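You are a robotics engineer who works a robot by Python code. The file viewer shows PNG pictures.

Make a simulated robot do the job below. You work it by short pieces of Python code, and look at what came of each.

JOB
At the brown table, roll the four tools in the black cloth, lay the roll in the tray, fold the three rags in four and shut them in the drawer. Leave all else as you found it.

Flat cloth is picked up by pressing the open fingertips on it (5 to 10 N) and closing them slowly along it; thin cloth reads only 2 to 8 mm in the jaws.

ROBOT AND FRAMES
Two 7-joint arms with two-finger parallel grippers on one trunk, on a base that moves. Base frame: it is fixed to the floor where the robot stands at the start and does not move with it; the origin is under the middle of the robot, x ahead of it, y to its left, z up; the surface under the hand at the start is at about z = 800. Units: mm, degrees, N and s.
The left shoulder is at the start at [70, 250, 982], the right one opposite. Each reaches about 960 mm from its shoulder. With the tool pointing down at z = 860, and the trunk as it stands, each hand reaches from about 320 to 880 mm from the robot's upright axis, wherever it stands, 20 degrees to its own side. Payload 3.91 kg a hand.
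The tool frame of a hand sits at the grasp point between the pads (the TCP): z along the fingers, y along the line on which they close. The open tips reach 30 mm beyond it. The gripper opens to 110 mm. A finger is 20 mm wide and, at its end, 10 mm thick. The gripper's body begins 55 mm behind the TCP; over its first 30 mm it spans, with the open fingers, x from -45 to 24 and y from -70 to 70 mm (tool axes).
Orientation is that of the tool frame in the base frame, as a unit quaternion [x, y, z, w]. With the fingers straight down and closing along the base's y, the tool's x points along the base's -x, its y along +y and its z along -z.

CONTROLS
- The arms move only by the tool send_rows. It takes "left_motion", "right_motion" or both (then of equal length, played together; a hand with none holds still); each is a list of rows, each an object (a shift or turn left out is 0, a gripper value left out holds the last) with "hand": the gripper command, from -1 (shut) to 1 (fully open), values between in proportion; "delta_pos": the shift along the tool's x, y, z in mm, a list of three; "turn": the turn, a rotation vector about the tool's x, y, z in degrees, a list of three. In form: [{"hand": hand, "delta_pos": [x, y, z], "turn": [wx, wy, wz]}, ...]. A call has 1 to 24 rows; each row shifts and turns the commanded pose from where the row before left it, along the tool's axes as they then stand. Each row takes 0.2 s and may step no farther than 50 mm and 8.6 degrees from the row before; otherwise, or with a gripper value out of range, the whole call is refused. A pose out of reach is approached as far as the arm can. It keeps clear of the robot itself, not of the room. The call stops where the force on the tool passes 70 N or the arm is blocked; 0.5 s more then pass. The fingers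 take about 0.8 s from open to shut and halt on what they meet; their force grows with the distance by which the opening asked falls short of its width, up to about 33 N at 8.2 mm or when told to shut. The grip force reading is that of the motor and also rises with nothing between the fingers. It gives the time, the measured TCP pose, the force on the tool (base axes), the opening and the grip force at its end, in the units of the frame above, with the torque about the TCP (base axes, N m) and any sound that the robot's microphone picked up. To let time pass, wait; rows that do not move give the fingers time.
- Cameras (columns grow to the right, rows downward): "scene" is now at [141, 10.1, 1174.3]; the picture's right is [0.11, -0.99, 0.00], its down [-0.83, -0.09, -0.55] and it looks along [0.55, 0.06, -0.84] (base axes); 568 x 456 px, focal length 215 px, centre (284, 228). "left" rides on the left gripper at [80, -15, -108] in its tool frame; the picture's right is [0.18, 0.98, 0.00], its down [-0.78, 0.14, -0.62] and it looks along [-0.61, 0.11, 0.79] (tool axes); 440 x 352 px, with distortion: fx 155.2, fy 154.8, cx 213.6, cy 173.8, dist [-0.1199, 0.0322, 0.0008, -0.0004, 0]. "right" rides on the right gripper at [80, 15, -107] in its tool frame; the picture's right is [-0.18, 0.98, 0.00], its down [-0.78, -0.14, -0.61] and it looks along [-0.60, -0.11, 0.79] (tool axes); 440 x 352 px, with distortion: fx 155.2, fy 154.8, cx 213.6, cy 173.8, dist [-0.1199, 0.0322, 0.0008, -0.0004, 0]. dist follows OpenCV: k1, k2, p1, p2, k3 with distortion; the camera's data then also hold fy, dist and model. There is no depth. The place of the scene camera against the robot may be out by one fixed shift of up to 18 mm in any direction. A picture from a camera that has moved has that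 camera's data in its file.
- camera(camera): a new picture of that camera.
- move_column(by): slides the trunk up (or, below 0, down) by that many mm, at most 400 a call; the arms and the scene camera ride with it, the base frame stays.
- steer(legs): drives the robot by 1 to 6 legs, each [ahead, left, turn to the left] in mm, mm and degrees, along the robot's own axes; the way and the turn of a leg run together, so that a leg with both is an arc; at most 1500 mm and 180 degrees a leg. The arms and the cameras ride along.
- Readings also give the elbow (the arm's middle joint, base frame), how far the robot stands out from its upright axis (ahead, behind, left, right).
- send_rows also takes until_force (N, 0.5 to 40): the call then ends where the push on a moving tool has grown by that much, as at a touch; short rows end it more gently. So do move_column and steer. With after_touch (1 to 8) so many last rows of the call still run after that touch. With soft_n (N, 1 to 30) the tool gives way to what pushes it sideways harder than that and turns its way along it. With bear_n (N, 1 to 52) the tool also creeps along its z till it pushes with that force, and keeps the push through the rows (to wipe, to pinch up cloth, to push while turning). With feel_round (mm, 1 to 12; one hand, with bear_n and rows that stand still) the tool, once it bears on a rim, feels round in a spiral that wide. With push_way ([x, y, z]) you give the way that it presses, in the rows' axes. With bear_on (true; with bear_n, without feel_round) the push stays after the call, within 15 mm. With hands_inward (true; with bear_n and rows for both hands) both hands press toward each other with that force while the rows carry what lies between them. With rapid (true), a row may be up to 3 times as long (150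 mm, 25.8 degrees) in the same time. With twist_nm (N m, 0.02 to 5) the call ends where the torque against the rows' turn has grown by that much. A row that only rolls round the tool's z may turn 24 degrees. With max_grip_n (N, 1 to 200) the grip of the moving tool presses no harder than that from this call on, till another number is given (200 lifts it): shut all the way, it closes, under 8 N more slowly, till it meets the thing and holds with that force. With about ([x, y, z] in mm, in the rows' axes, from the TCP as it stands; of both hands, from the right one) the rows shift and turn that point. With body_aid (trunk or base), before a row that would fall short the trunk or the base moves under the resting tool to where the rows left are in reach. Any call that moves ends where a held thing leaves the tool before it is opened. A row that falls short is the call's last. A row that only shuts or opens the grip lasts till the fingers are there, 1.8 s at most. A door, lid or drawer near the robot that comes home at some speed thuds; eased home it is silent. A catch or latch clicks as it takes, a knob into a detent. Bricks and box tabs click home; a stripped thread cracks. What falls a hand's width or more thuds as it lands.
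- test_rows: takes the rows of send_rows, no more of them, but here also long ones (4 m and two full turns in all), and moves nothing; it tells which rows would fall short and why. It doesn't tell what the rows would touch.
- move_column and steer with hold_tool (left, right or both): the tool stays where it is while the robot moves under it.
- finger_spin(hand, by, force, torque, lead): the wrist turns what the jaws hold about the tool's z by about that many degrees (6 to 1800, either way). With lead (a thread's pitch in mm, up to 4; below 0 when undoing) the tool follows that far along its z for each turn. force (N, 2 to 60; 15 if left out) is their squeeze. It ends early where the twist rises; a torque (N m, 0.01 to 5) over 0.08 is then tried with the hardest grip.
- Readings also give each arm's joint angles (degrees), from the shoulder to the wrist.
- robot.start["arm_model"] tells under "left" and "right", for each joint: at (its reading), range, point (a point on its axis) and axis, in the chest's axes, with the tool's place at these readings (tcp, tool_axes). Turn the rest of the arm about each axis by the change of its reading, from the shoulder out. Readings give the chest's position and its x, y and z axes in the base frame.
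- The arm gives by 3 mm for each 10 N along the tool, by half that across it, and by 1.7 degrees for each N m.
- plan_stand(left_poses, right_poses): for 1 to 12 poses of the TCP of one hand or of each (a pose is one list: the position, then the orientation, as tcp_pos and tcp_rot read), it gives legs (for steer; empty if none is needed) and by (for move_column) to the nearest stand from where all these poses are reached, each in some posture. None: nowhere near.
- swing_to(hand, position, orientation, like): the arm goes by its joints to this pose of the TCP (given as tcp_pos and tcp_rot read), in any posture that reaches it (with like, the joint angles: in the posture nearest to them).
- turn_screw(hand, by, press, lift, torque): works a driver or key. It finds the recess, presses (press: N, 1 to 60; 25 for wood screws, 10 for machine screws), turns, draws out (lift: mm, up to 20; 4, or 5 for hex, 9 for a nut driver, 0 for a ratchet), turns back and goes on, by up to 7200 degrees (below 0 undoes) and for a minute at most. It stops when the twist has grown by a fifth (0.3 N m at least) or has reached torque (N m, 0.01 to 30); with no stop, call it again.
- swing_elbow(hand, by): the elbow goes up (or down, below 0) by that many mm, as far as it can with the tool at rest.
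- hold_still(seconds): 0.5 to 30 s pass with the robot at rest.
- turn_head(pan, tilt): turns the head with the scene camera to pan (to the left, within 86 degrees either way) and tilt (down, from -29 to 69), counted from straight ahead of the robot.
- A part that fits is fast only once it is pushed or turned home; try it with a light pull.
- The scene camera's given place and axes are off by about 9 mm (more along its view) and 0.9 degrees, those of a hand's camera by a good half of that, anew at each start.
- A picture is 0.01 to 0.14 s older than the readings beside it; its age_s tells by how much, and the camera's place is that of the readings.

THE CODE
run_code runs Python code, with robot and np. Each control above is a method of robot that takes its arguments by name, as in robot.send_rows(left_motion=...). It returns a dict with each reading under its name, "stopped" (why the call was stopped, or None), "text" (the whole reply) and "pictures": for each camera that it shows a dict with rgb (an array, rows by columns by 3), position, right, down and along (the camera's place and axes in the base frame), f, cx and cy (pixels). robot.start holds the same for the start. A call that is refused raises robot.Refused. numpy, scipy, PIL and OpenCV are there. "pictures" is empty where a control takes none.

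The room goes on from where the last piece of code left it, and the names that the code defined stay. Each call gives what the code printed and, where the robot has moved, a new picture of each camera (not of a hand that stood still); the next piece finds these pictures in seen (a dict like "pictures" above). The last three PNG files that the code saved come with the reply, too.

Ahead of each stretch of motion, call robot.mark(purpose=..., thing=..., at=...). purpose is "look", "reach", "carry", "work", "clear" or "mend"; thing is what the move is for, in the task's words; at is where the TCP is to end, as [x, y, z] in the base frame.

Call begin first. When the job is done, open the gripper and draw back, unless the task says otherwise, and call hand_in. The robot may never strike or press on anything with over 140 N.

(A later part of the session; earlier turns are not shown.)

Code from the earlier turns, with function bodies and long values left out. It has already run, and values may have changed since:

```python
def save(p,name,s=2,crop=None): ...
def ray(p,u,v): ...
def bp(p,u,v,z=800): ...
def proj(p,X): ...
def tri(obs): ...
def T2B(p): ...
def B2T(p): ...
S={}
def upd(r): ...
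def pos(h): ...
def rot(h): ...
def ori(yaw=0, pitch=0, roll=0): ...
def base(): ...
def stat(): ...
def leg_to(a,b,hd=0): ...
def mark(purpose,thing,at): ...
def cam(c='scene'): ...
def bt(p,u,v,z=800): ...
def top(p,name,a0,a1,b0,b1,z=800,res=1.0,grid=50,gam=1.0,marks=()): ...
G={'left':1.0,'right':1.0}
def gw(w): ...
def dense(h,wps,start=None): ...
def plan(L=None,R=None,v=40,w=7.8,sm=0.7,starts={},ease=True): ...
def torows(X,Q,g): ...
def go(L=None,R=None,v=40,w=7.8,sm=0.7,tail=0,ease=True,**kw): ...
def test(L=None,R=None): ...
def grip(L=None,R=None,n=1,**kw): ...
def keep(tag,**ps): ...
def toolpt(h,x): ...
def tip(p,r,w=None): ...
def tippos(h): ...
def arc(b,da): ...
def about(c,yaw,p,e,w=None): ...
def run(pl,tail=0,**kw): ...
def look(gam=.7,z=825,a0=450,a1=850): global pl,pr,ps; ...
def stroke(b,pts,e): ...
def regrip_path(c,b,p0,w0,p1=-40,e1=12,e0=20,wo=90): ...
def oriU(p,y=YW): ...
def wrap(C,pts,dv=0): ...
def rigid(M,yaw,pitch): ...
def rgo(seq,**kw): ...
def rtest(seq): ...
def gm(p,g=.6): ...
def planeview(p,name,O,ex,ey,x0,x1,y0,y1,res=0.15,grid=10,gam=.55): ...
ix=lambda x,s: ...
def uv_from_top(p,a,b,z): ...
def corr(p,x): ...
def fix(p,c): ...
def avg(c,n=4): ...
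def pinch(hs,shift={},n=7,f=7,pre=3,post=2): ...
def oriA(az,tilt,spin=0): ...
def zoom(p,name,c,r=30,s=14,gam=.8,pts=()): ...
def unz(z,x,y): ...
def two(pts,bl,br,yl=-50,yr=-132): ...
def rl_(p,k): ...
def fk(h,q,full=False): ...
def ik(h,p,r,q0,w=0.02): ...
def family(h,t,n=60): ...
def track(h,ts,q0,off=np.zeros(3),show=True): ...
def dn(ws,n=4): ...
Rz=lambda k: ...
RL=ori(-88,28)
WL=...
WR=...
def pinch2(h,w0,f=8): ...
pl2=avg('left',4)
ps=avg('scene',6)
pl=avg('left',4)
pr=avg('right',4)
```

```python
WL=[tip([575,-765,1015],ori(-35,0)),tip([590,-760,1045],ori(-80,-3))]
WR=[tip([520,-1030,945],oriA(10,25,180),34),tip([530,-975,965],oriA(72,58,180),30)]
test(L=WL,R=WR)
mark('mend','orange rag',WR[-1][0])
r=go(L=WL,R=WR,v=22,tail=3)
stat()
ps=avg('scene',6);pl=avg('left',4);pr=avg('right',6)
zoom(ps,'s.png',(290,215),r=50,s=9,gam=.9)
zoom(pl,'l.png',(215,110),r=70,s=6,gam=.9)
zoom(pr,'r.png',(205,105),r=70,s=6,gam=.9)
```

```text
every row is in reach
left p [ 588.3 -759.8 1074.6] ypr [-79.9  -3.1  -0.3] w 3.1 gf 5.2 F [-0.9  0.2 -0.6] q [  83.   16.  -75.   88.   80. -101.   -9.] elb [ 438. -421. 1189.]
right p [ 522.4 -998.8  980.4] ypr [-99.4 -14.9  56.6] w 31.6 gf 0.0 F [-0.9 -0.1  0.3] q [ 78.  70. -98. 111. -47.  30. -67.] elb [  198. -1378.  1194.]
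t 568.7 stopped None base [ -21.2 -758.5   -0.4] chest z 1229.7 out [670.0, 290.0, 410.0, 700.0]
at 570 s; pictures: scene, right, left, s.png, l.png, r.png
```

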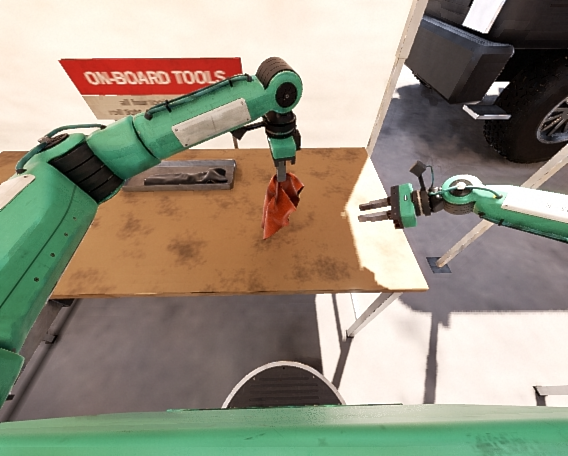

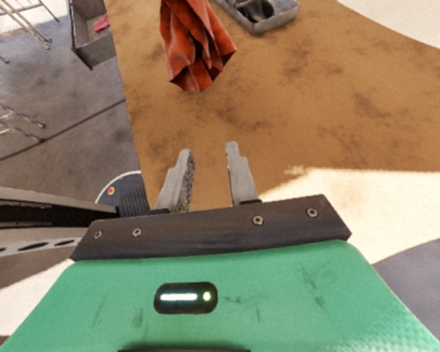

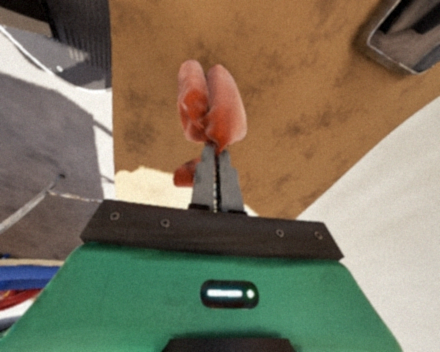

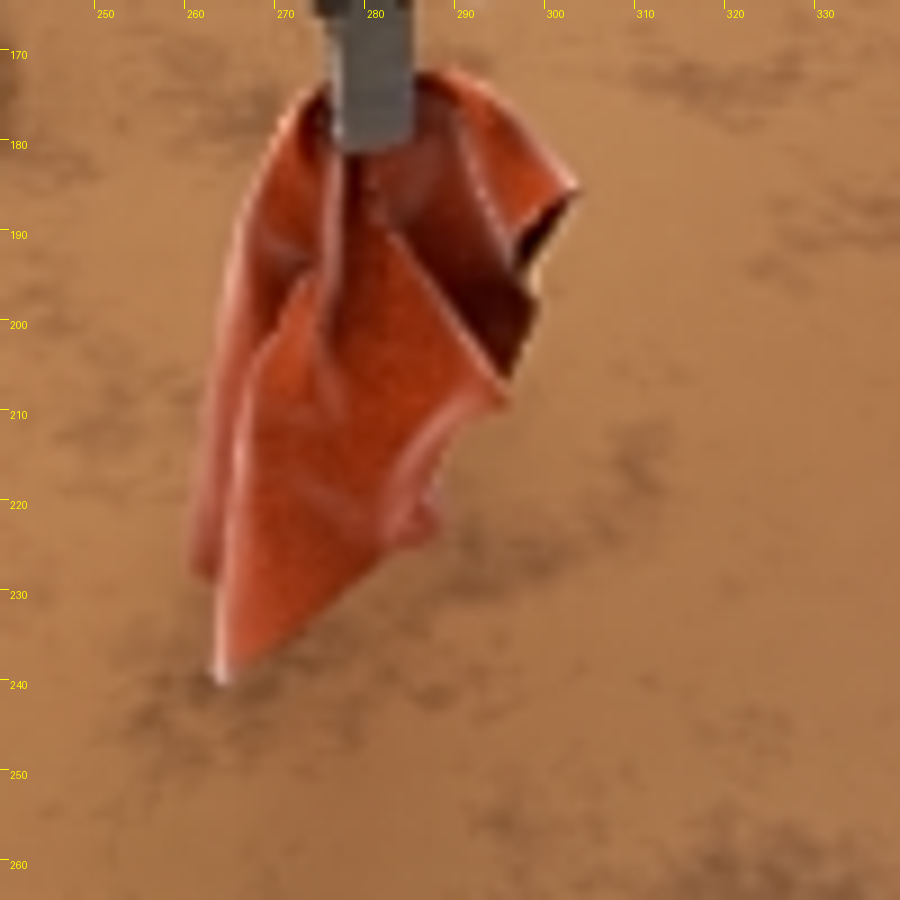

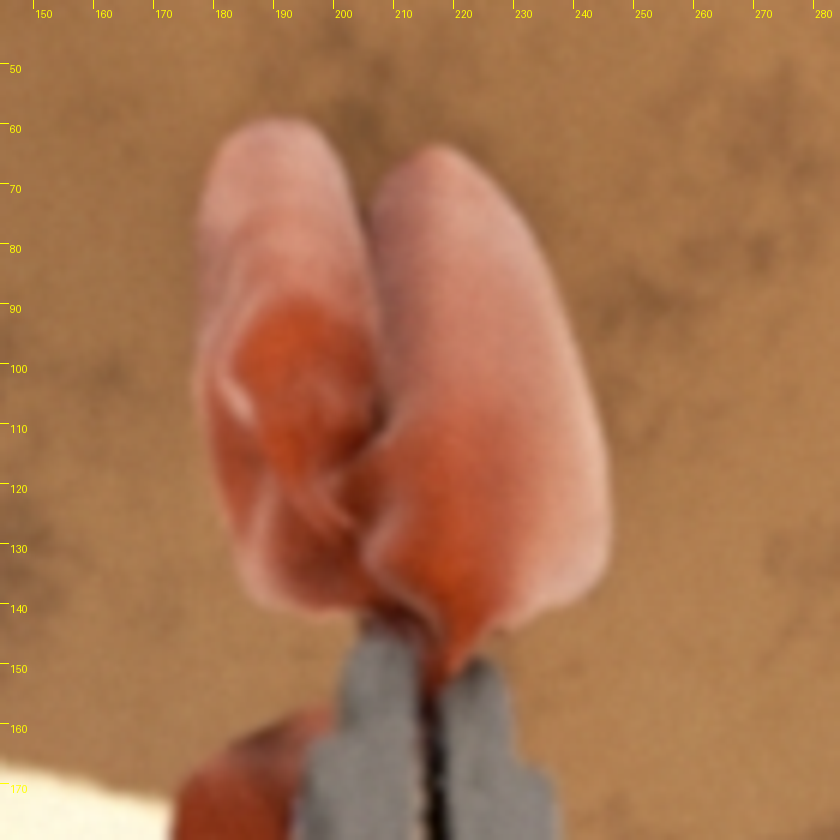

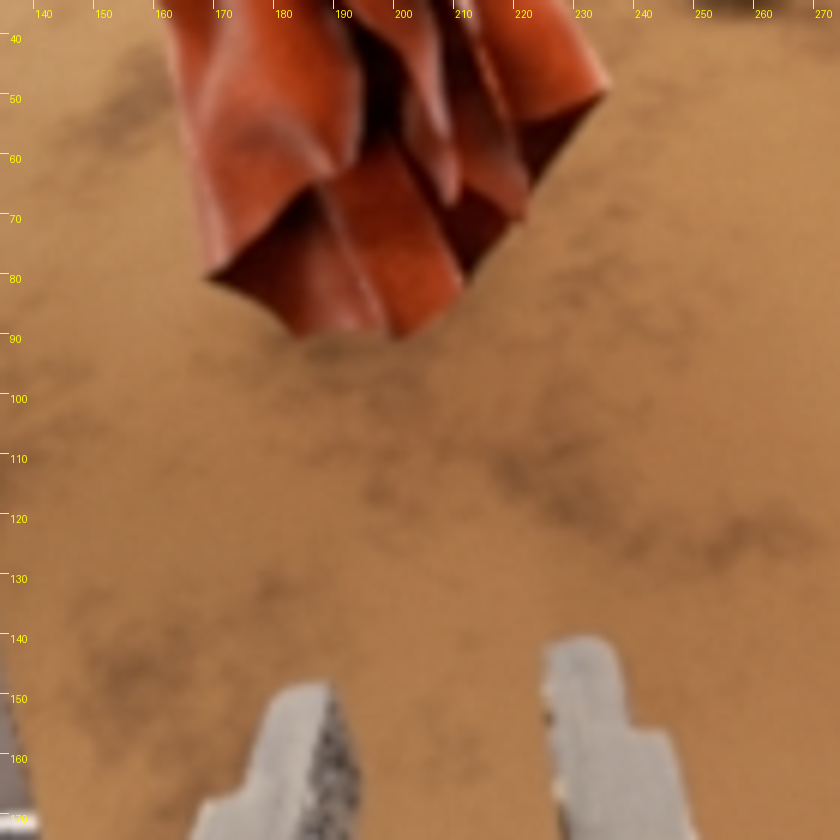

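```python
print(tippos('left'))
def epi(p,u,v,q,zs): 
    return [(z,proj(q,T2B(bt(p,u,v,z))).round().tolist(),bt(p,u,v,z).round().tolist()) for z in zs]
for n,(u,v) in dict(low=(264,241),low2=(262,228),c1=(289,223),c1b=(284,225),c2=(296,209),c3=(303,185),c4=(299,198)).items():
    print(n);[print('  ',x) for x in epi(ps,u,v,pr,(800,830,860,890,920,950,980,1010))]
zoom(pr,'r.png',(200,50),r=50,s=9,gam=.8)
```

```text
[ 590.  -759.9 1044.6]
low
   (800, [190.0, 97.0], [556.0, -700.0, 800.0])
   (830, [180.0, 92.0], [535.0, -703.0, 830.0])
   (860, [168.0, 87.0], [514.0, -705.0, 860.0])
   (890, [154.0, 81.0], [493.0, -708.0, 890.0])
   (920, [138.0, 74.0], [472.0, -711.0, 920.0])
   (950, [120.0, 66.0], [451.0, -713.0, 950.0])
   (980, [97.0, 55.0], [430.0, -716.0, 980.0])
   (1010, [66.0, 40.0], [409.0, -719.0, 1010.0])
low2
   (800, [208.0, 87.0], [614.0, -691.0, 800.0])
   (830, [198.0, 82.0], [590.0, -694.0, 830.0])
   (860, [187.0, 76.0], [566.0, -698.0, 860.0])
   (890, [173.0, 70.0], [542.0, -701.0, 890.0])
   (920, [158.0, 63.0], [518.0, -704.0, 920.0])
   (950, [140.0, 54.0], [494.0, -707.0, 950.0])
   (980, [118.0, 43.0], [470.0, -710.0, 980.0])
   (1010, [89.0, 28.0], [446.0, -713.0, 1010.0])
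c1
   (800, [230.0, 107.0], [635.0, -790.0, 800.0])
   (830, [220.0, 102.0], [610.0, -788.0, 830.0])
   (860, [207.0, 96.0], [585.0, -786.0, 860.0])
   (890, [193.0, 89.0], [560.0, -784.0, 890.0])
   (920, [176.0, 80.0], [535.0, -783.0, 920.0])
   (950, [155.0, 71.0], [510.0, -781.0, 950.0])
   (980, [131.0, 60.0], [485.0, -779.0, 980.0])
   (1010, [100.0, 46.0], [460.0, -777.0, 1010.0])
c1b
   (800, [224.0, 104.0], [626.0, -771.0, 800.0])
   (830, [213.0, 98.0], [601.0, -770.0, 830.0])
   (860, [201.0, 92.0], [577.0, -769.0, 860.0])
   (890, [187.0, 85.0], [552.0, -768.0, 890.0])
   (920, [170.0, 78.0], [527.0, -768.0, 920.0])
   (950, [150.0, 68.0], [503.0, -767.0, 950.0])
   (980, [126.0, 58.0], [478.0, -766.0, 980.0])
   (1010, [96.0, 43.0], [454.0, -765.0, 1010.0])
c2
   (800, [261.0, 105.0], [705.0, -820.0, 800.0])
   (830, [251.0, 99.0], [676.0, -817.0, 830.0])
   (860, [239.0, 92.0], [648.0, -813.0, 860.0])
   (890, [225.0, 85.0], [619.0, -810.0, 890.0])
   (920, [209.0, 76.0], [591.0, -807.0, 920.0])
   (950, [188.0, 65.0], [562.0, -804.0, 950.0])
   (980, [164.0, 53.0], [534.0, -800.0, 980.0])
   (1010, [133.0, 38.0], [505.0, -797.0, 1010.0])
c3
   (800, [319.0, 95.0], [845.0, -859.0, 800.0])
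   (830, [310.0, 89.0], [810.0, -854.0, 830.0])
   (860, [301.0, 82.0], [774.0, -849.0, 860.0])
   (890, [289.0, 73.0], [739.0, -844.0, 890.0])
   (920, [274.0, 63.0], [703.0, -838.0, 920.0])
   (950, [257.0, 51.0], [668.0, -833.0, 950.0])
   (980, [234.0, 36.0], [633.0, -828.0, 980.0])
   (1010, [205.0, 17.0], [597.0, -823.0, 1010.0])
c4
   (800, [286.0, 100.0], [765.0, -836.0, 800.0])
   (830, [277.0, 94.0], [734.0, -832.0, 830.0])
   (860, [266.0, 87.0], [703.0, -828.0, 860.0])
   (890, [253.0, 79.0], [671.0, -824.0, 890.0])
   (920, [237.0, 69.0], [640.0, -820.0, 920.0])
   (950, [217.0, 58.0], [608.0, -816.0, 950.0])
   (980, [193.0, 45.0], [577.0, -812.0, 980.0])
   (1010, [163.0, 29.0], [545.0, -808.0, 1010.0])
at 570 s; pictures: r.png
```

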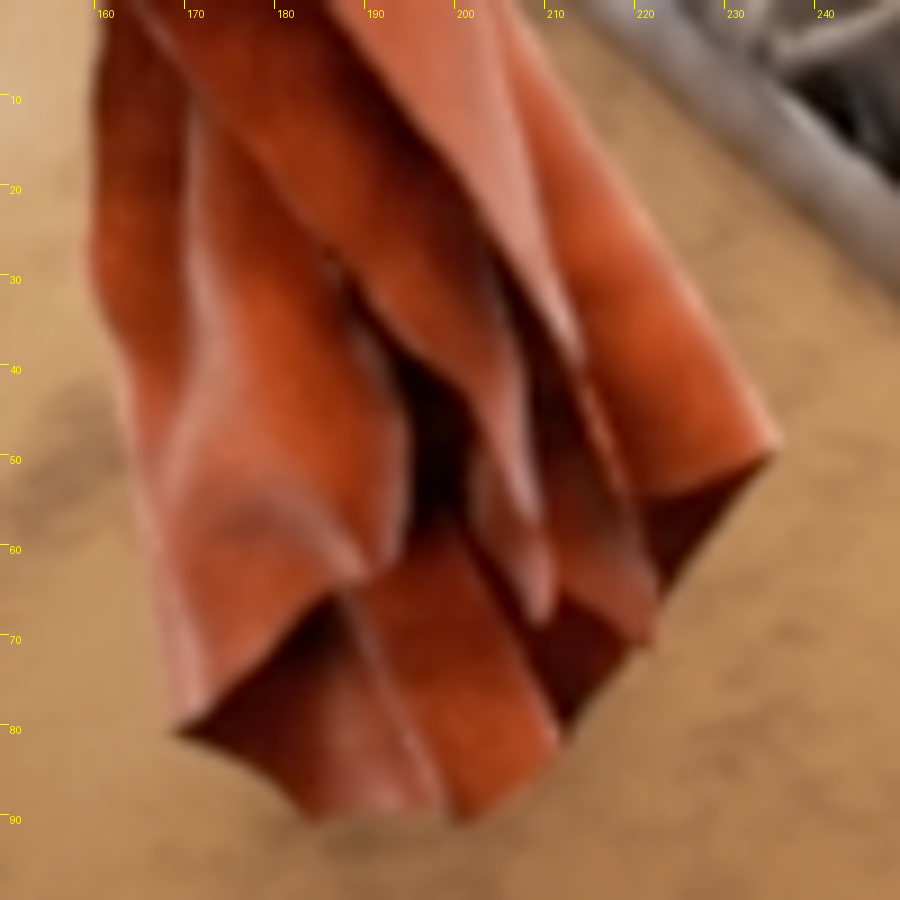

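```python
WR=[tip([548,-880,925],oriA(78,72,180),28)]
test(R=WR)
r=go(R=WR,v=20,tail=2)
stat()
ps=avg('scene',6);pr=avg('right',8)
zoom(pr,'r.png',(205,95),r=75,s=6,gam=.75)
zoom(ps,'s.png',(282,212),r=35,s=12,gam=.8)
```

```text
every row is in reach
left p [ 588.3 -759.8 1074.7] ypr [-79.9  -3.1  -0.3] w 3.1 gf 5.5 F [-0.7  0.1 -0.8] q [  83.   16.  -75.   88.   80. -101.   -9.] elb [ 438. -421. 1190.]
right p [ 542.2 -906.7  934.7] ypr [-93.7 -11.5  71.8] w 28.6 gf 0.1 F [-0.9 -0.1  0.3] q [ 58.  56. -84. 102. -29.  29. -92.] elb [  250. -1332.  1108.]
t 572.2 stopped None base [ -21.2 -758.5   -0.4] chest z 1231.3 out [670.0, 290.0, 410.0, 650.0]
at 572 s; pictures: scene, right, r.png, s.png
```

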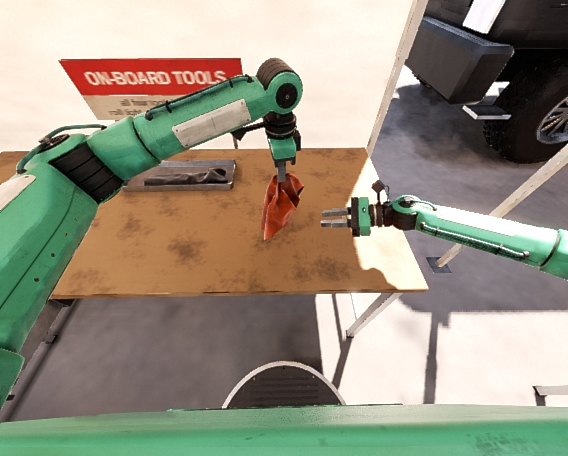

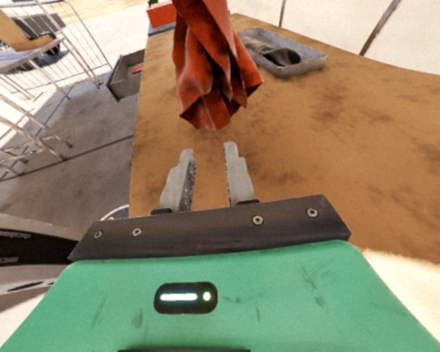

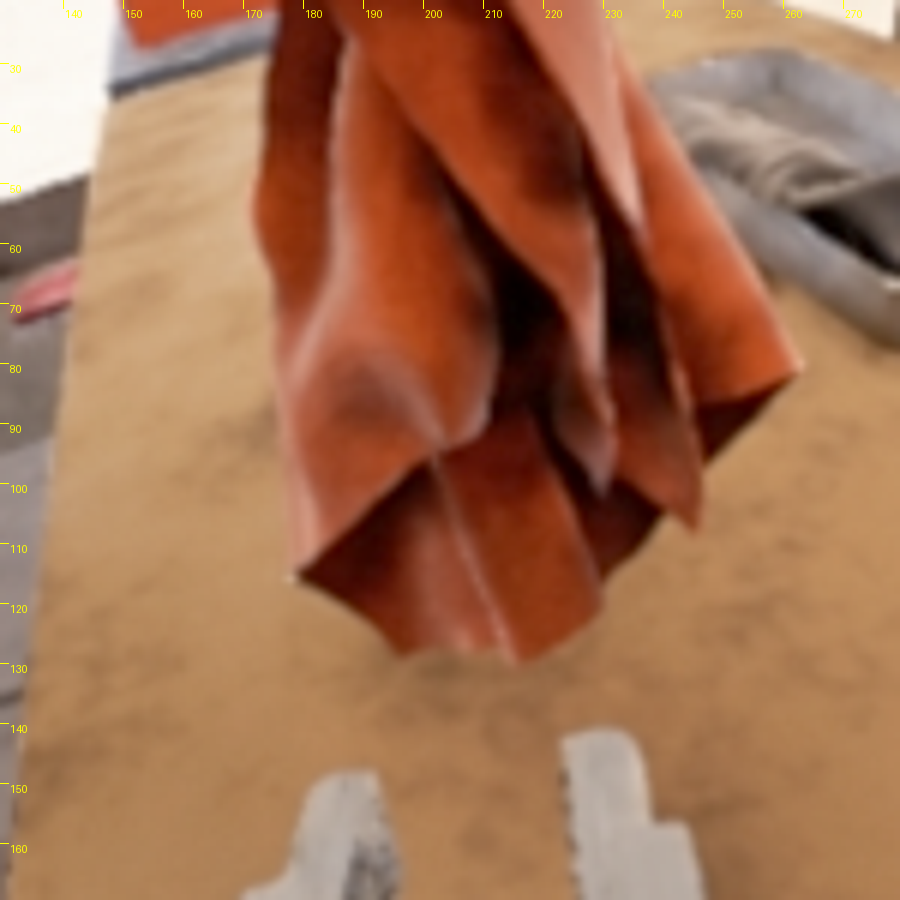

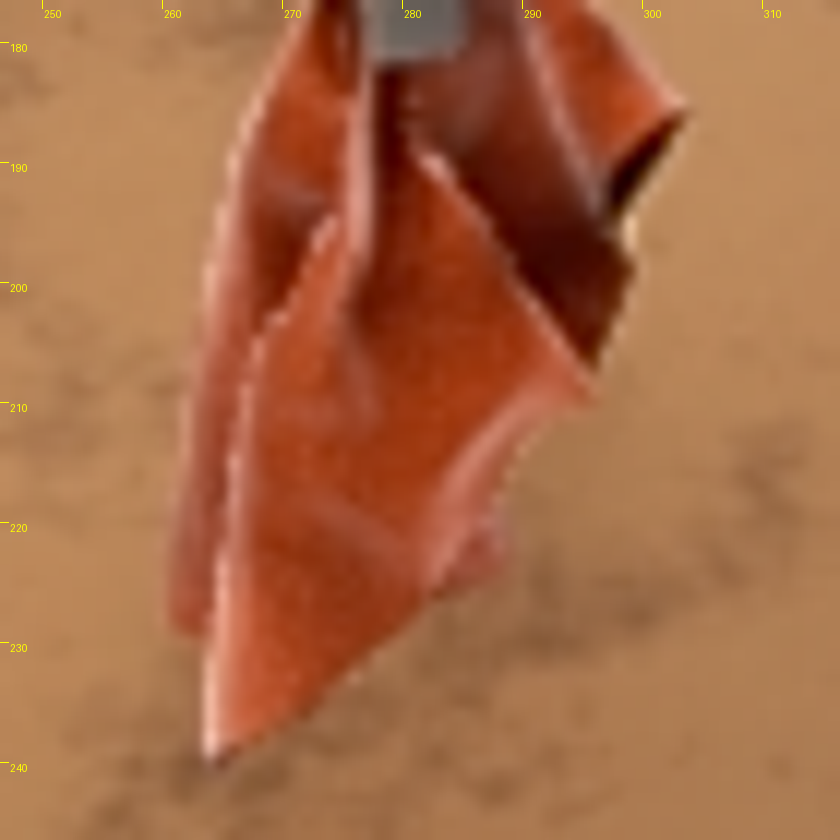

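```python
Rp=dict(A=(178,116),B=(196,128),C=(216,130),C2=(230,120),D=(230,103),E=(246,108),F=(263,80),G=(204,93),H=(223,70),I=(236,57))
Sp=dict(low=(264,240),low2=(261,229),c1=(289,223),c1b=(283,225),c2=(296,209),c3=(303.5,185),c4=(299,198),c5=(297,195))
g=tippos('left')
for k,(u,v) in Rp.items():
    for m,(x,y) in Sp.items():
        X=tri([(pr,u,v),(ps,x,y)]);e=np.linalg.norm(proj(pr,X)-[u,v])
        if e<3.2: print(k,m,B2T(X).round(),'err',round(e,1),'dist',round(np.linalg.norm(B2T(X)-g)))
```

```text
A low [ 515. -705.  869.] err 1.1 dist 199
B low [ 544. -702.  826.] err 0.1 dist 231
C c1 [ 575. -785.  873.] err 0.0 dist 174
C c1b [ 578. -766.  858.] err 0.6 dist 187
G c2 [ 566. -803.  949.] err 0.9 dist 108
H c4 [ 590. -813.  972.] err 2.1 dist 90
H c5 [ 594. -808.  973.] err 2.5 dist 86
at 572 s; pictures: none, as the robot has not moved
```

```python
for k in 'DEFG':
    u,v=Rp[k];print(k)
    for z in (860,880,900,920,940,960,980):
        X=bt(pr,u,v,z);print('   ',X.round(),round(np.linalg.norm(X-g)),proj(ps,T2B(X)).round(),proj(pl,T2B(X)).round())
zoom(pr,'r.png',(220,70),r=62,s=7,gam=.6)
```

```text
D
    [ 628. -699.  860.] 198 [263. 214.] [239.  83.]
    [ 619. -731.  880.] 170 [272. 212.] [229. 100.]
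    [ 610. -762.  900.] 146 [282. 210.] [219. 117.]
    [ 601. -794.  920.] 130 [292. 207.] [209. 135.]
    [ 592. -825.  940.] 124 [302. 204.] [199. 154.]
    [ 583. -857.  960.] 129 [314. 202.] [189. 172.]
    [ 573. -889.  980.] 145 [326. 199.] [179. 191.]
E
    [ 650. -732.  860.] 196 [273. 209.] [242. 103.]
    [ 638. -760.  880.] 172 [281. 208.] [232. 117.]
    [ 627. -788.  900.] 152 [289. 206.] [223. 132.]
    [ 615. -816.  920.] 139 [298. 204.] [213. 148.]
    [ 604. -844.  940.] 135 [308. 201.] [202. 163.]
    [ 593. -872.  960.] 140 [318. 199.] [192. 179.]
    [ 581. -900.  980.] 154 [330. 197.] [181. 196.]
F
    [ 731. -642.  860.] 261 [249. 194.] [300.  75.]
    [ 711. -680.  880.] 219 [258. 193.] [285.  92.]
    [ 690. -718.  900.] 181 [268. 193.] [269. 110.]
    [ 670. -756.  920.] 148 [279. 192.] [252. 129.]
    [ 650. -794.  940.] 125 [291. 192.] [235. 148.]
    [ 629. -831.  960.] 118 [304. 191.] [218. 168.]
    [ 609. -869.  980.] 128 [318. 190.] [200. 188.]
G
    [ 588. -626.  860.] 228 [241. 224.] [235.  27.]
    [ 583. -665.  880.] 190 [252. 220.] [225.  53.]
    [ 578. -705.  900.] 155 [264. 217.] [214.  78.]
    [ 574. -744.  920.] 127 [276. 214.] [203. 104.]
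    [ 569. -784.  940.] 110 [289. 210.] [193. 130.]
    [ 564. -824.  960.] 109 [303. 206.] [183. 155.]
    [ 560. -863.  980.] 126 [318. 202.] [174. 179.]
at 572 s; pictures: r.png
```

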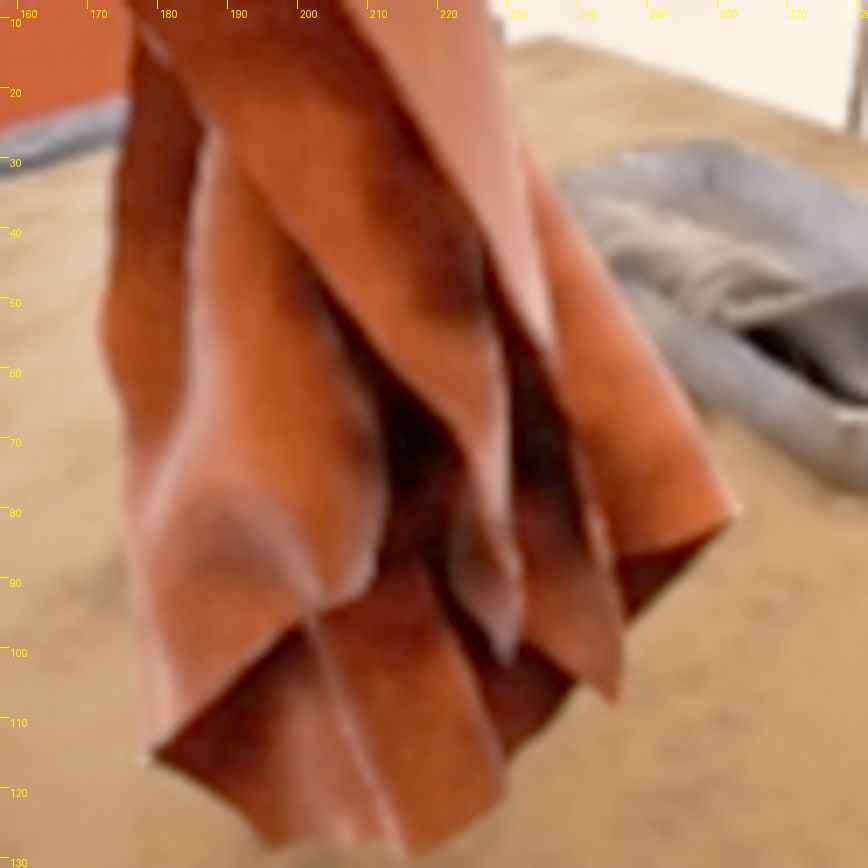

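```python
pr1,ps1,g1=pr,ps,tippos('left').copy()
r=go(L=[tip([590,-760,1130],ori(-80,-3))],v=12,tail=3)
stat()
ps=avg('scene',6);pr=avg('right',8);g=tippos('left')
zoom(pr,'r.png',(205,62),r=62,s=7,gam=.65)
zoom(ps,'s.png',(282,190),r=40,s=11,gam=.8)
```

```text
left p [ 588.7 -760.4 1159.9] ypr [-80.2  -3.1   0.1] w 3.1 gf 5.8 F [-0.7  0.3 -0.6] q [  95.   15.  -79.   86.   91. -102.  -10.] elb [ 439. -424. 1269.]
right p [ 542.2 -906.9  934.8] ypr [-93.7 -11.5  71.7] w 28.6 gf 0.1 F [-0.5  0.2  0.3] q [ 58.  56. -84. 102. -29.  29. -92.] elb [  250. -1332.  1108.]
t 574.7 stopped None base [ -21.2 -758.5   -0.4] chest z 1230.6 out [670.0, 290.0, 410.0, 650.0]
at 575 s; pictures: scene, left, r.png, s.png
```

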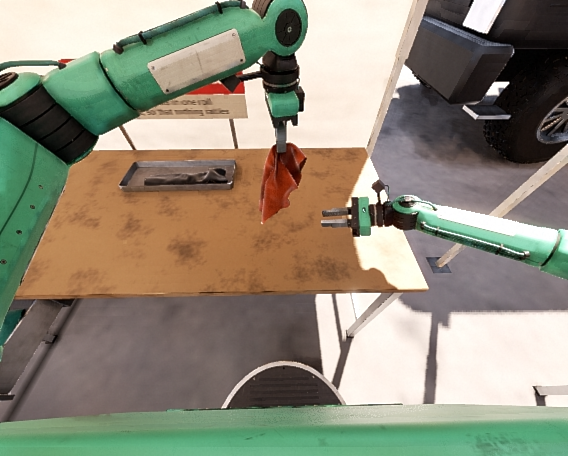

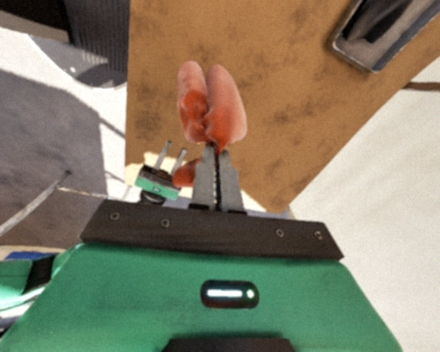

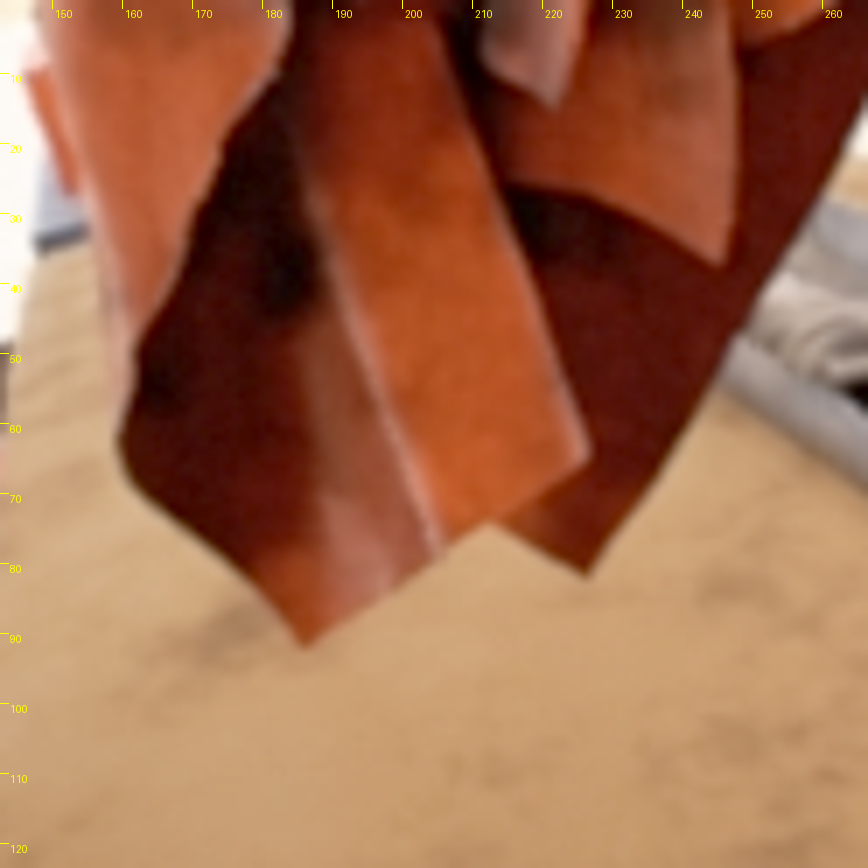

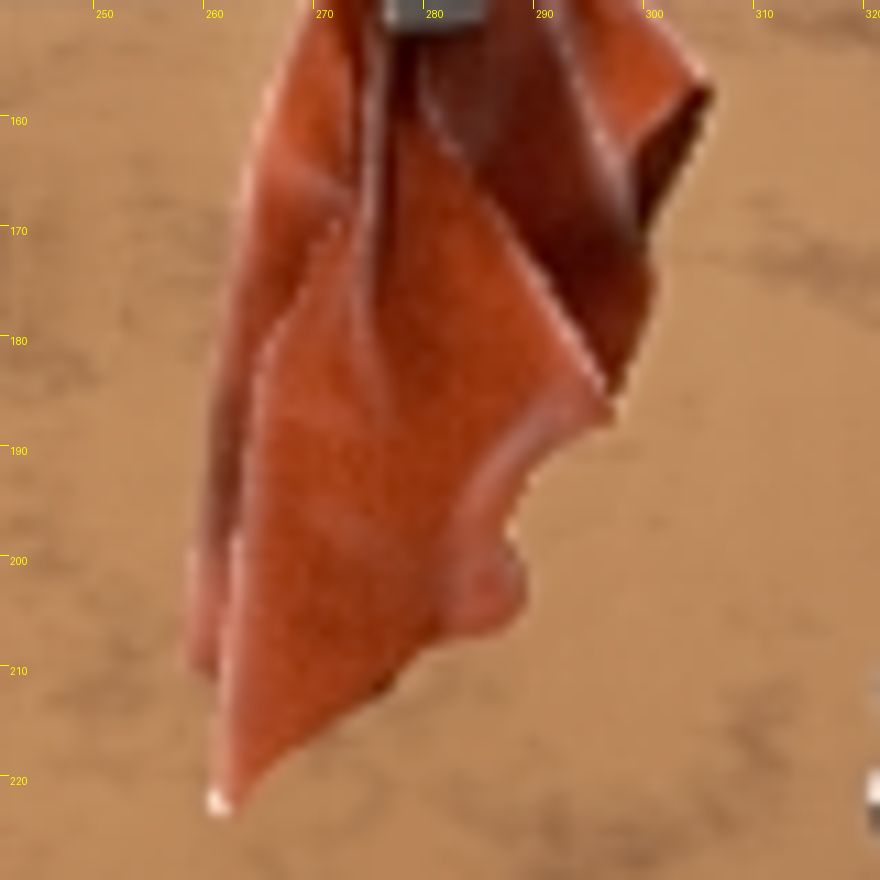

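```python
q=dict(pr1);q['position']=np.array(pr1['position'])+T2B(g-g1)
for n,(a,b) in dict(O4=((196,128),(186,92)),O2=((246,108),(246,38)),O1=((230,103),(221,15)),C=((216,130),(205,79)),C2=((230,120),(227,65)),A=((178,116),(160,65))).items():
    X=tri([(q,*a),(pr,*b)]);print(n,B2T(X).round(),round(np.linalg.norm(B2T(X)-g)),(proj(pr,X)-b).round(1),proj(ps,X).round())
for z in (890,900,910,920,930): X=bt(pr,226,82,z);print('O3',X.round(),round(np.linalg.norm(X-g)),proj(ps,T2B(X)).round())
for z in (890,900,910,920,930): X=bt(pr,186,92,z);print('O4',X.round(),round(np.linalg.norm(X-g)),proj(ps,T2B(X)).round())
```

```text
O4 [ 546. -700.  910.] 233 [-0.8  0.2] [261. 223.]
O2 [ 622. -802.  995.] 145 [-0.5  0. ] [295. 184.]
O1 [ 594. -817. 1020.] 124 [ 0.1 -0. ] [301. 183.]
C [ 575. -784.  958.] 175 [ 0.3 -0.1] [289. 204.]
C2 [ 604. -781.  966.] 166 [-1.5  0.1] [288. 196.]
A [ 522. -737.  975.] 171 [-1.2  0.3] [273. 214.]
O3 [ 633. -666.  890.] 261 [253. 207.]
O3 [ 628. -687.  900.] 244 [259. 206.]
O3 [ 622. -708.  910.] 228 [265. 205.]
O3 [ 616. -729.  920.] 214 [271. 204.]
O3 [ 610. -750.  930.] 201 [278. 203.]
O4 [ 547. -658.  890.] 264 [248. 227.]
O4 [ 547. -679.  900.] 248 [255. 225.]
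O4 [ 547. -701.  910.] 232 [262. 223.]
O4 [ 547. -722.  920.] 218 [269. 220.]
O4 [ 547. -744.  930.] 205 [276. 218.]
at 575 s; pictures: none, as the robot has not moved
```

```python
WL=[tip([595,-742,1130],ori(-30,-3)),tip([600,-738,1130],ori(18,-3))]
WR=[tip([515,-875,945],oriA(62,66,180),32),tip([495,-850,955],oriA(48,60,180),34)]
test(L=WL,R=WR)
r=go(L=WL,R=WR,v=14,w=6,tail=4)
stat()
ps=avg('scene',4);pr=avg('right',4);pl=avg('left',4);g=tippos('left')
E=g+Rz(98).apply([-44,60,-220]);print(E)
zoom(pr,'r.png',(205,100),r=65,s=7,gam=.75,pts=[E])
zoom(ps,'s.png',(285,200),r=45,s=9,gam=.8,pts=[E])
zoom(pl,'l.png',(205,100),r=65,s=6,gam=.8,pts=[E])
```

```text
every row is in reach
left p [ 598.7 -738.5 1159.9] ypr [18.2 -2.9  0.2] w 2.9 gf 5.6 F [-0.7  0.4 -0.8] q [  95.   18.  -78.   85.   90. -102.   87.] elb [ 435. -409. 1267.]
right p [ 477.8 -869.6  969.8] ypr [-114.3  -35.4   52.1] w 34.7 gf 0.1 F [-0.7  0.1  0. ] q [  98.   50. -132.  131.  -12.  -32.  -81.] elb [  316. -1305.  1258.]
t 579.9 stopped None base [ -21.2 -758.5   -0.4] chest z 1231.1 out [670.0, 290.0, 420.0, 630.0]
[ 546.9 -790.3  909.9]
at 580 s; pictures: scene, right, left, r.png, s.png, l.png
```

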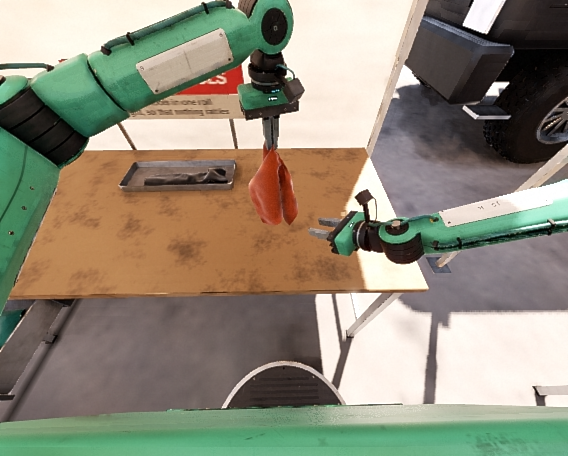

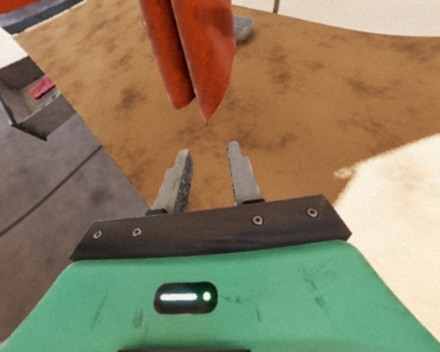

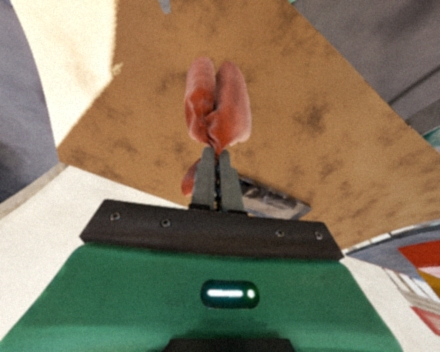

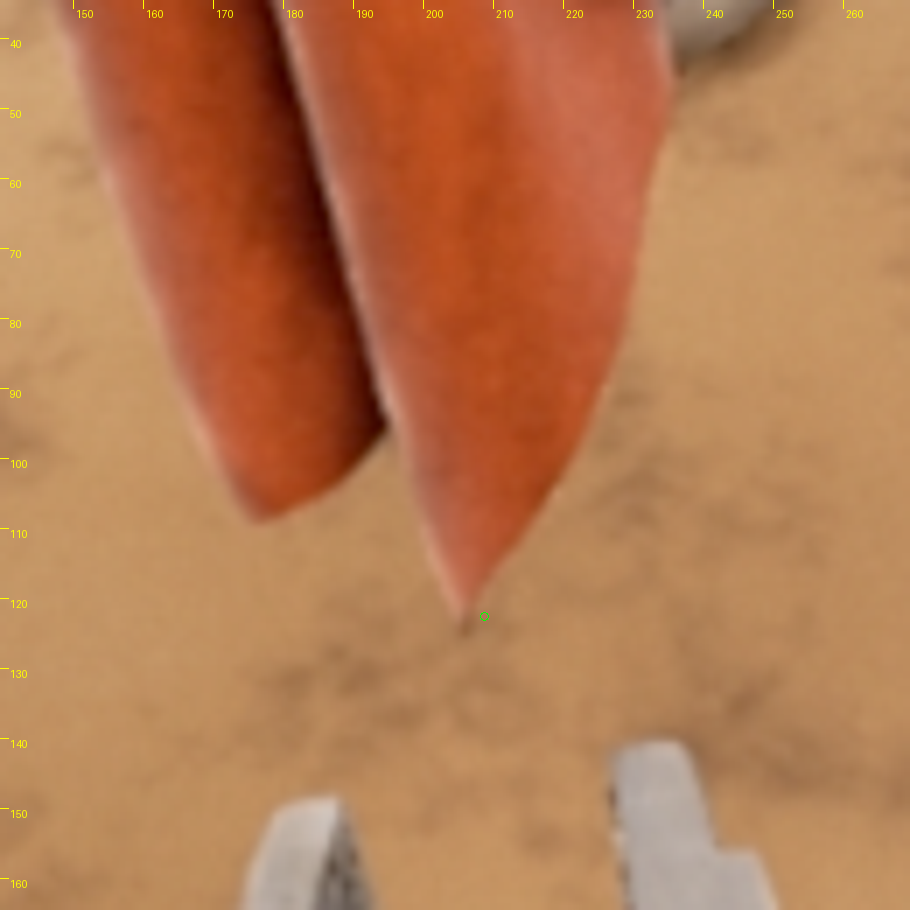

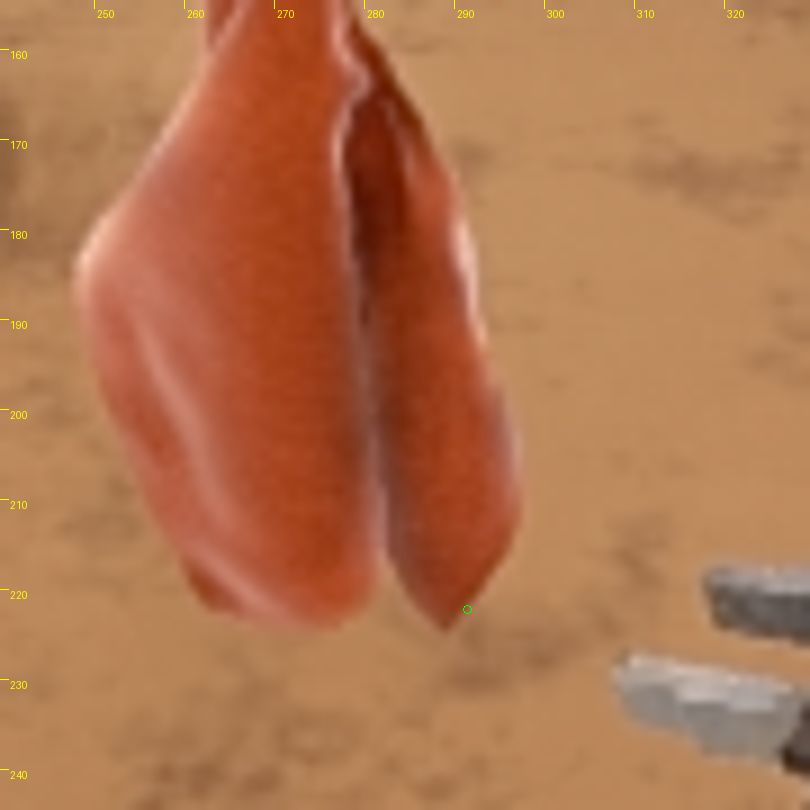

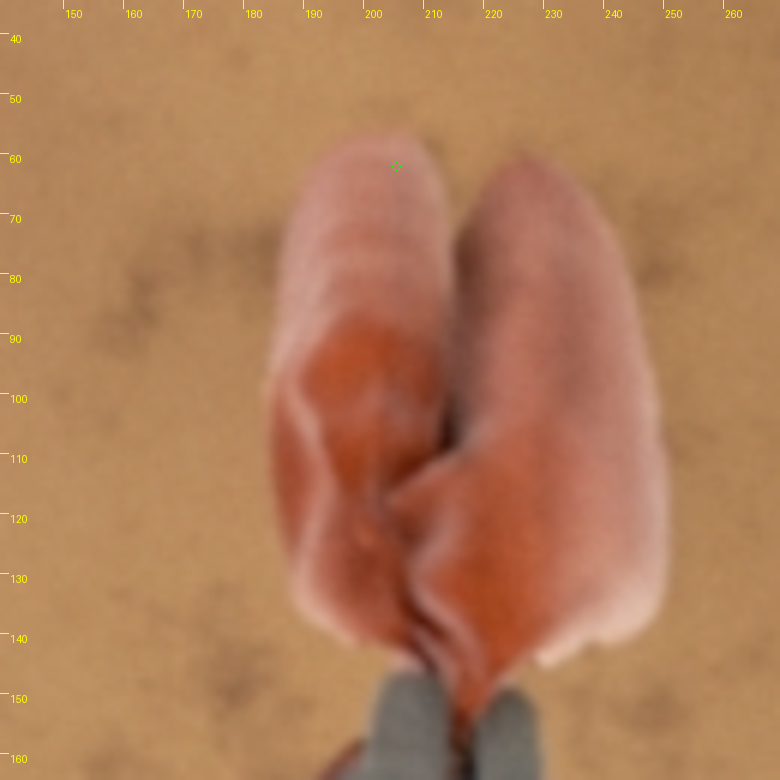

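```python
X=B2T(tri([(pr,206,124),(ps,289,224.5)]));print(X)
Rg=oriA(48,66,180);d=Rg.apply([0,0,1])
FT=X+np.array([np.cos(np.radians(48)),np.sin(np.radians(48)),0])*15+[0,0,10]
WR=[tip(FT-42*d,Rg,38),tip(FT,Rg,38)]
nxt=[tip([575,-810,1000],oriA(52,45,180)),tip([600,-810,1100],oriA(60,15,180)),tip([600,-800,1175],ori(-110,-10))]
test(R=WR+nxt)
for x in track('right',WR+nxt,S['right_joint angles']): print(x)
mark('reach','orange rag',FT-30*d)
r=go(R=WR,v=[16,12],tail=1)
pr0=avg('right',2);ps0=avg('scene',2)
zoom(pr0,'r0.png',(205,140),r=50,s=7,gam=.8)
zoom(ps0,'s0.png',(290,220),r=25,s=12,gam=.8)
stat()
```

```text
[ 546.  -782.8  901.3]
right hand would fall short: row 4, 5 (row 4: joint 7 at its end (1 is at the shoulder); short by 6.0 mm and 2.0 degrees; the last pose is in reach with the trunk moved by -150.0 mm; with body_aid the robot looks for a place from which the rows are in reach)
(0, 22, array([  82.,   44., -118.,  122.,  -18.,  -33.,  -82.]))
(0, 29, array([  80.,   39., -116.,  115.,  -17.,  -32.,  -80.]))
(0, 28, array([ 104.,   40., -119.,  116.,   59.,  -28., -136.]))
(5, 0, array([  92.,   28.,  -80.,   96.,   90.,  -86., -172.]))
(36, 0, array([ 101.,   21.,  -82.,   94.,   90.,  -99., -172.]))
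left p [ 598.5 -738.2 1160. ] ypr [18.2 -2.9  0.2] w 2.9 gf 5.4 F [-0.7  0.1 -0.6] q [  95.   18.  -78.   85.   90. -102.   87.] elb [ 435. -409. 1267.]
right p [ 537.  -791.8  924. ] ypr [-109.9  -37.6   59.1] w 37.6 gf 0.2 F [-0.8  0.4 -0.1] q [  84.   37. -121.  116.  -21.  -34.  -75.] elb [  371. -1240.  1186.]
t 582.8 stopped None base [ -21.2 -758.5   -0.4] chest z 1231.1 out [670.0, 290.0, 420.0, 560.0]
at 583 s; pictures: scene, right, r0.png, s0.png
```

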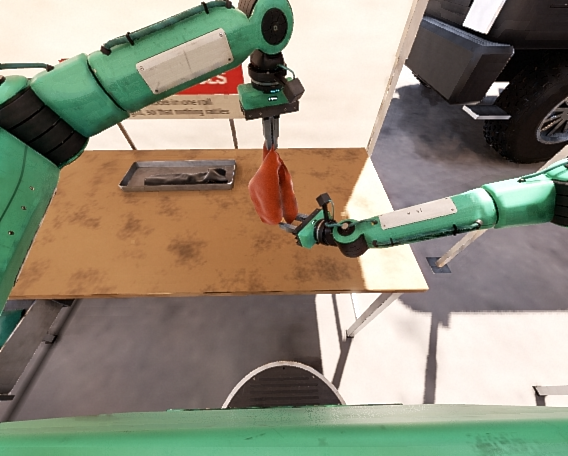

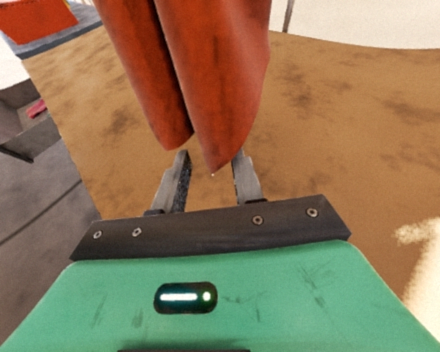

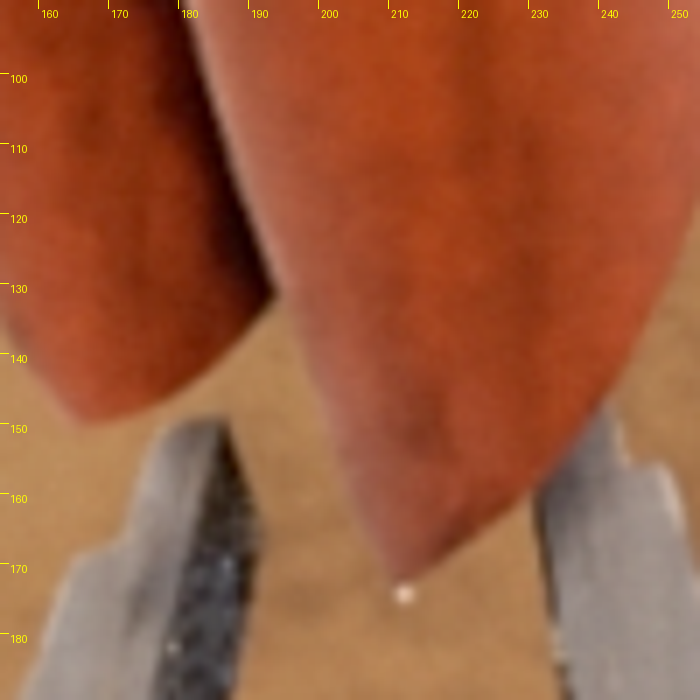

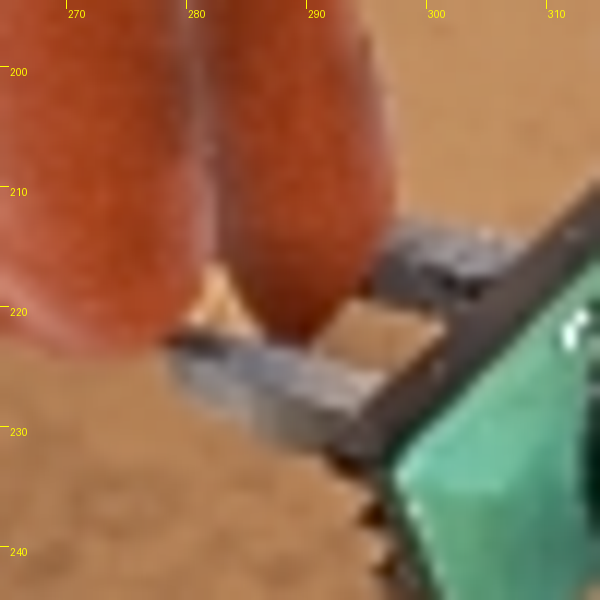

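```python
G['right']=-1.0;upd(robot.send_rows(right_motion=[{'hand':-1.0}]))
stat()
WR=[tip([560,-800,925],oriA(66,68,180)),tip([565,-835,960],oriA(84,62,180)),tip([575,-845,1030],oriA(88,38,180)),tip([585,-820,1110],oriA(85,14,180)),tip([595,-805,1190],ori(-110,-10))]
test(R=WR)
for x in track('right',dn([(pos('right'),rot('right'))]+WR,3),S['right_joint angles']): print(x)
pr=avg('right',3);zoom(pr,'r.png',(205,140),r=50,s=7,gam=.8)
```

```text
left p [ 598.5 -738.2 1160. ] ypr [18.2 -2.9  0.2] w 2.9 gf 5.2 F [-0.6  0.2 -0.7] q [  95.   18.  -78.   85.   90. -102.   87.] elb [ 435. -409. 1267.]
right p [ 537.  -791.4  924.1] ypr [-110.   -37.7   59.1] w 1.9 gf 33.5 F [-0.9  0.4  0. ] q [  84.   37. -121.  116.  -20.  -34.  -74.] elb [  372. -1240.  1186.]
t 583.5 stopped None base [ -21.2 -758.5   -0.4] chest z 1231.1 out [670.0, 290.0, 420.0, 560.0]
right hand would fall short: row 4, 5 (row 4: the arm would meet the other arm; short by 8.0 mm and 2.0 degrees; the last pose is in reach with the trunk moved by -100.0 mm; with body_aid the robot looks for a place from which the rows are in reach)
(0, 30, array([  82.,   41., -117.,  114.,  -24.,  -23.,  -76.]))
(0, 33, array([  79.,   44., -113.,  111.,  -28.,  -12.,  -76.]))
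(0, 36, array([  75.,   47., -107.,  108.,  -31.,   -0.,  -78.]))
(0, 38, array([  79.,   48., -107.,  106.,  -31.,    9.,  -79.]))
(0, 40, array([  81.,   48., -107.,  104.,  -31.,   19.,  -79.]))
(0, 41, array([  83.,   48., -106.,  101.,  -31.,   28.,  -80.]))
(0, 32, array([  95.,   46., -115.,  102.,  -36.,   30.,  -70.]))
(0, 30, array([ 102.,   43., -117.,  102.,  -44.,   35.,  -58.]))
(0, 30, array([ 107.,   41., -117.,  101.,  -50.,   43.,  -50.]))
(0, 30, array([ 112.,   36., -117.,  100.,  -55.,   49.,  -40.]))
(0, 30, array([ 116.,   31., -117.,   97.,  -57.,   56.,  -33.]))
(0, 30, array([ 119.,   26., -117.,   94.,  -57.,   64.,  -29.]))
(0, 30, array([ 123.,   23., -117.,   93.,  -59.,   67.,  -21.]))
(0, 30, array([ 126.,   20., -117.,   92.,  -61.,   70.,  -14.]))
(0, 30, array([ 128.,   17., -117.,   90.,  -62.,   74.,   -8.]))
at 584 s; pictures: scene, right, r.png
```

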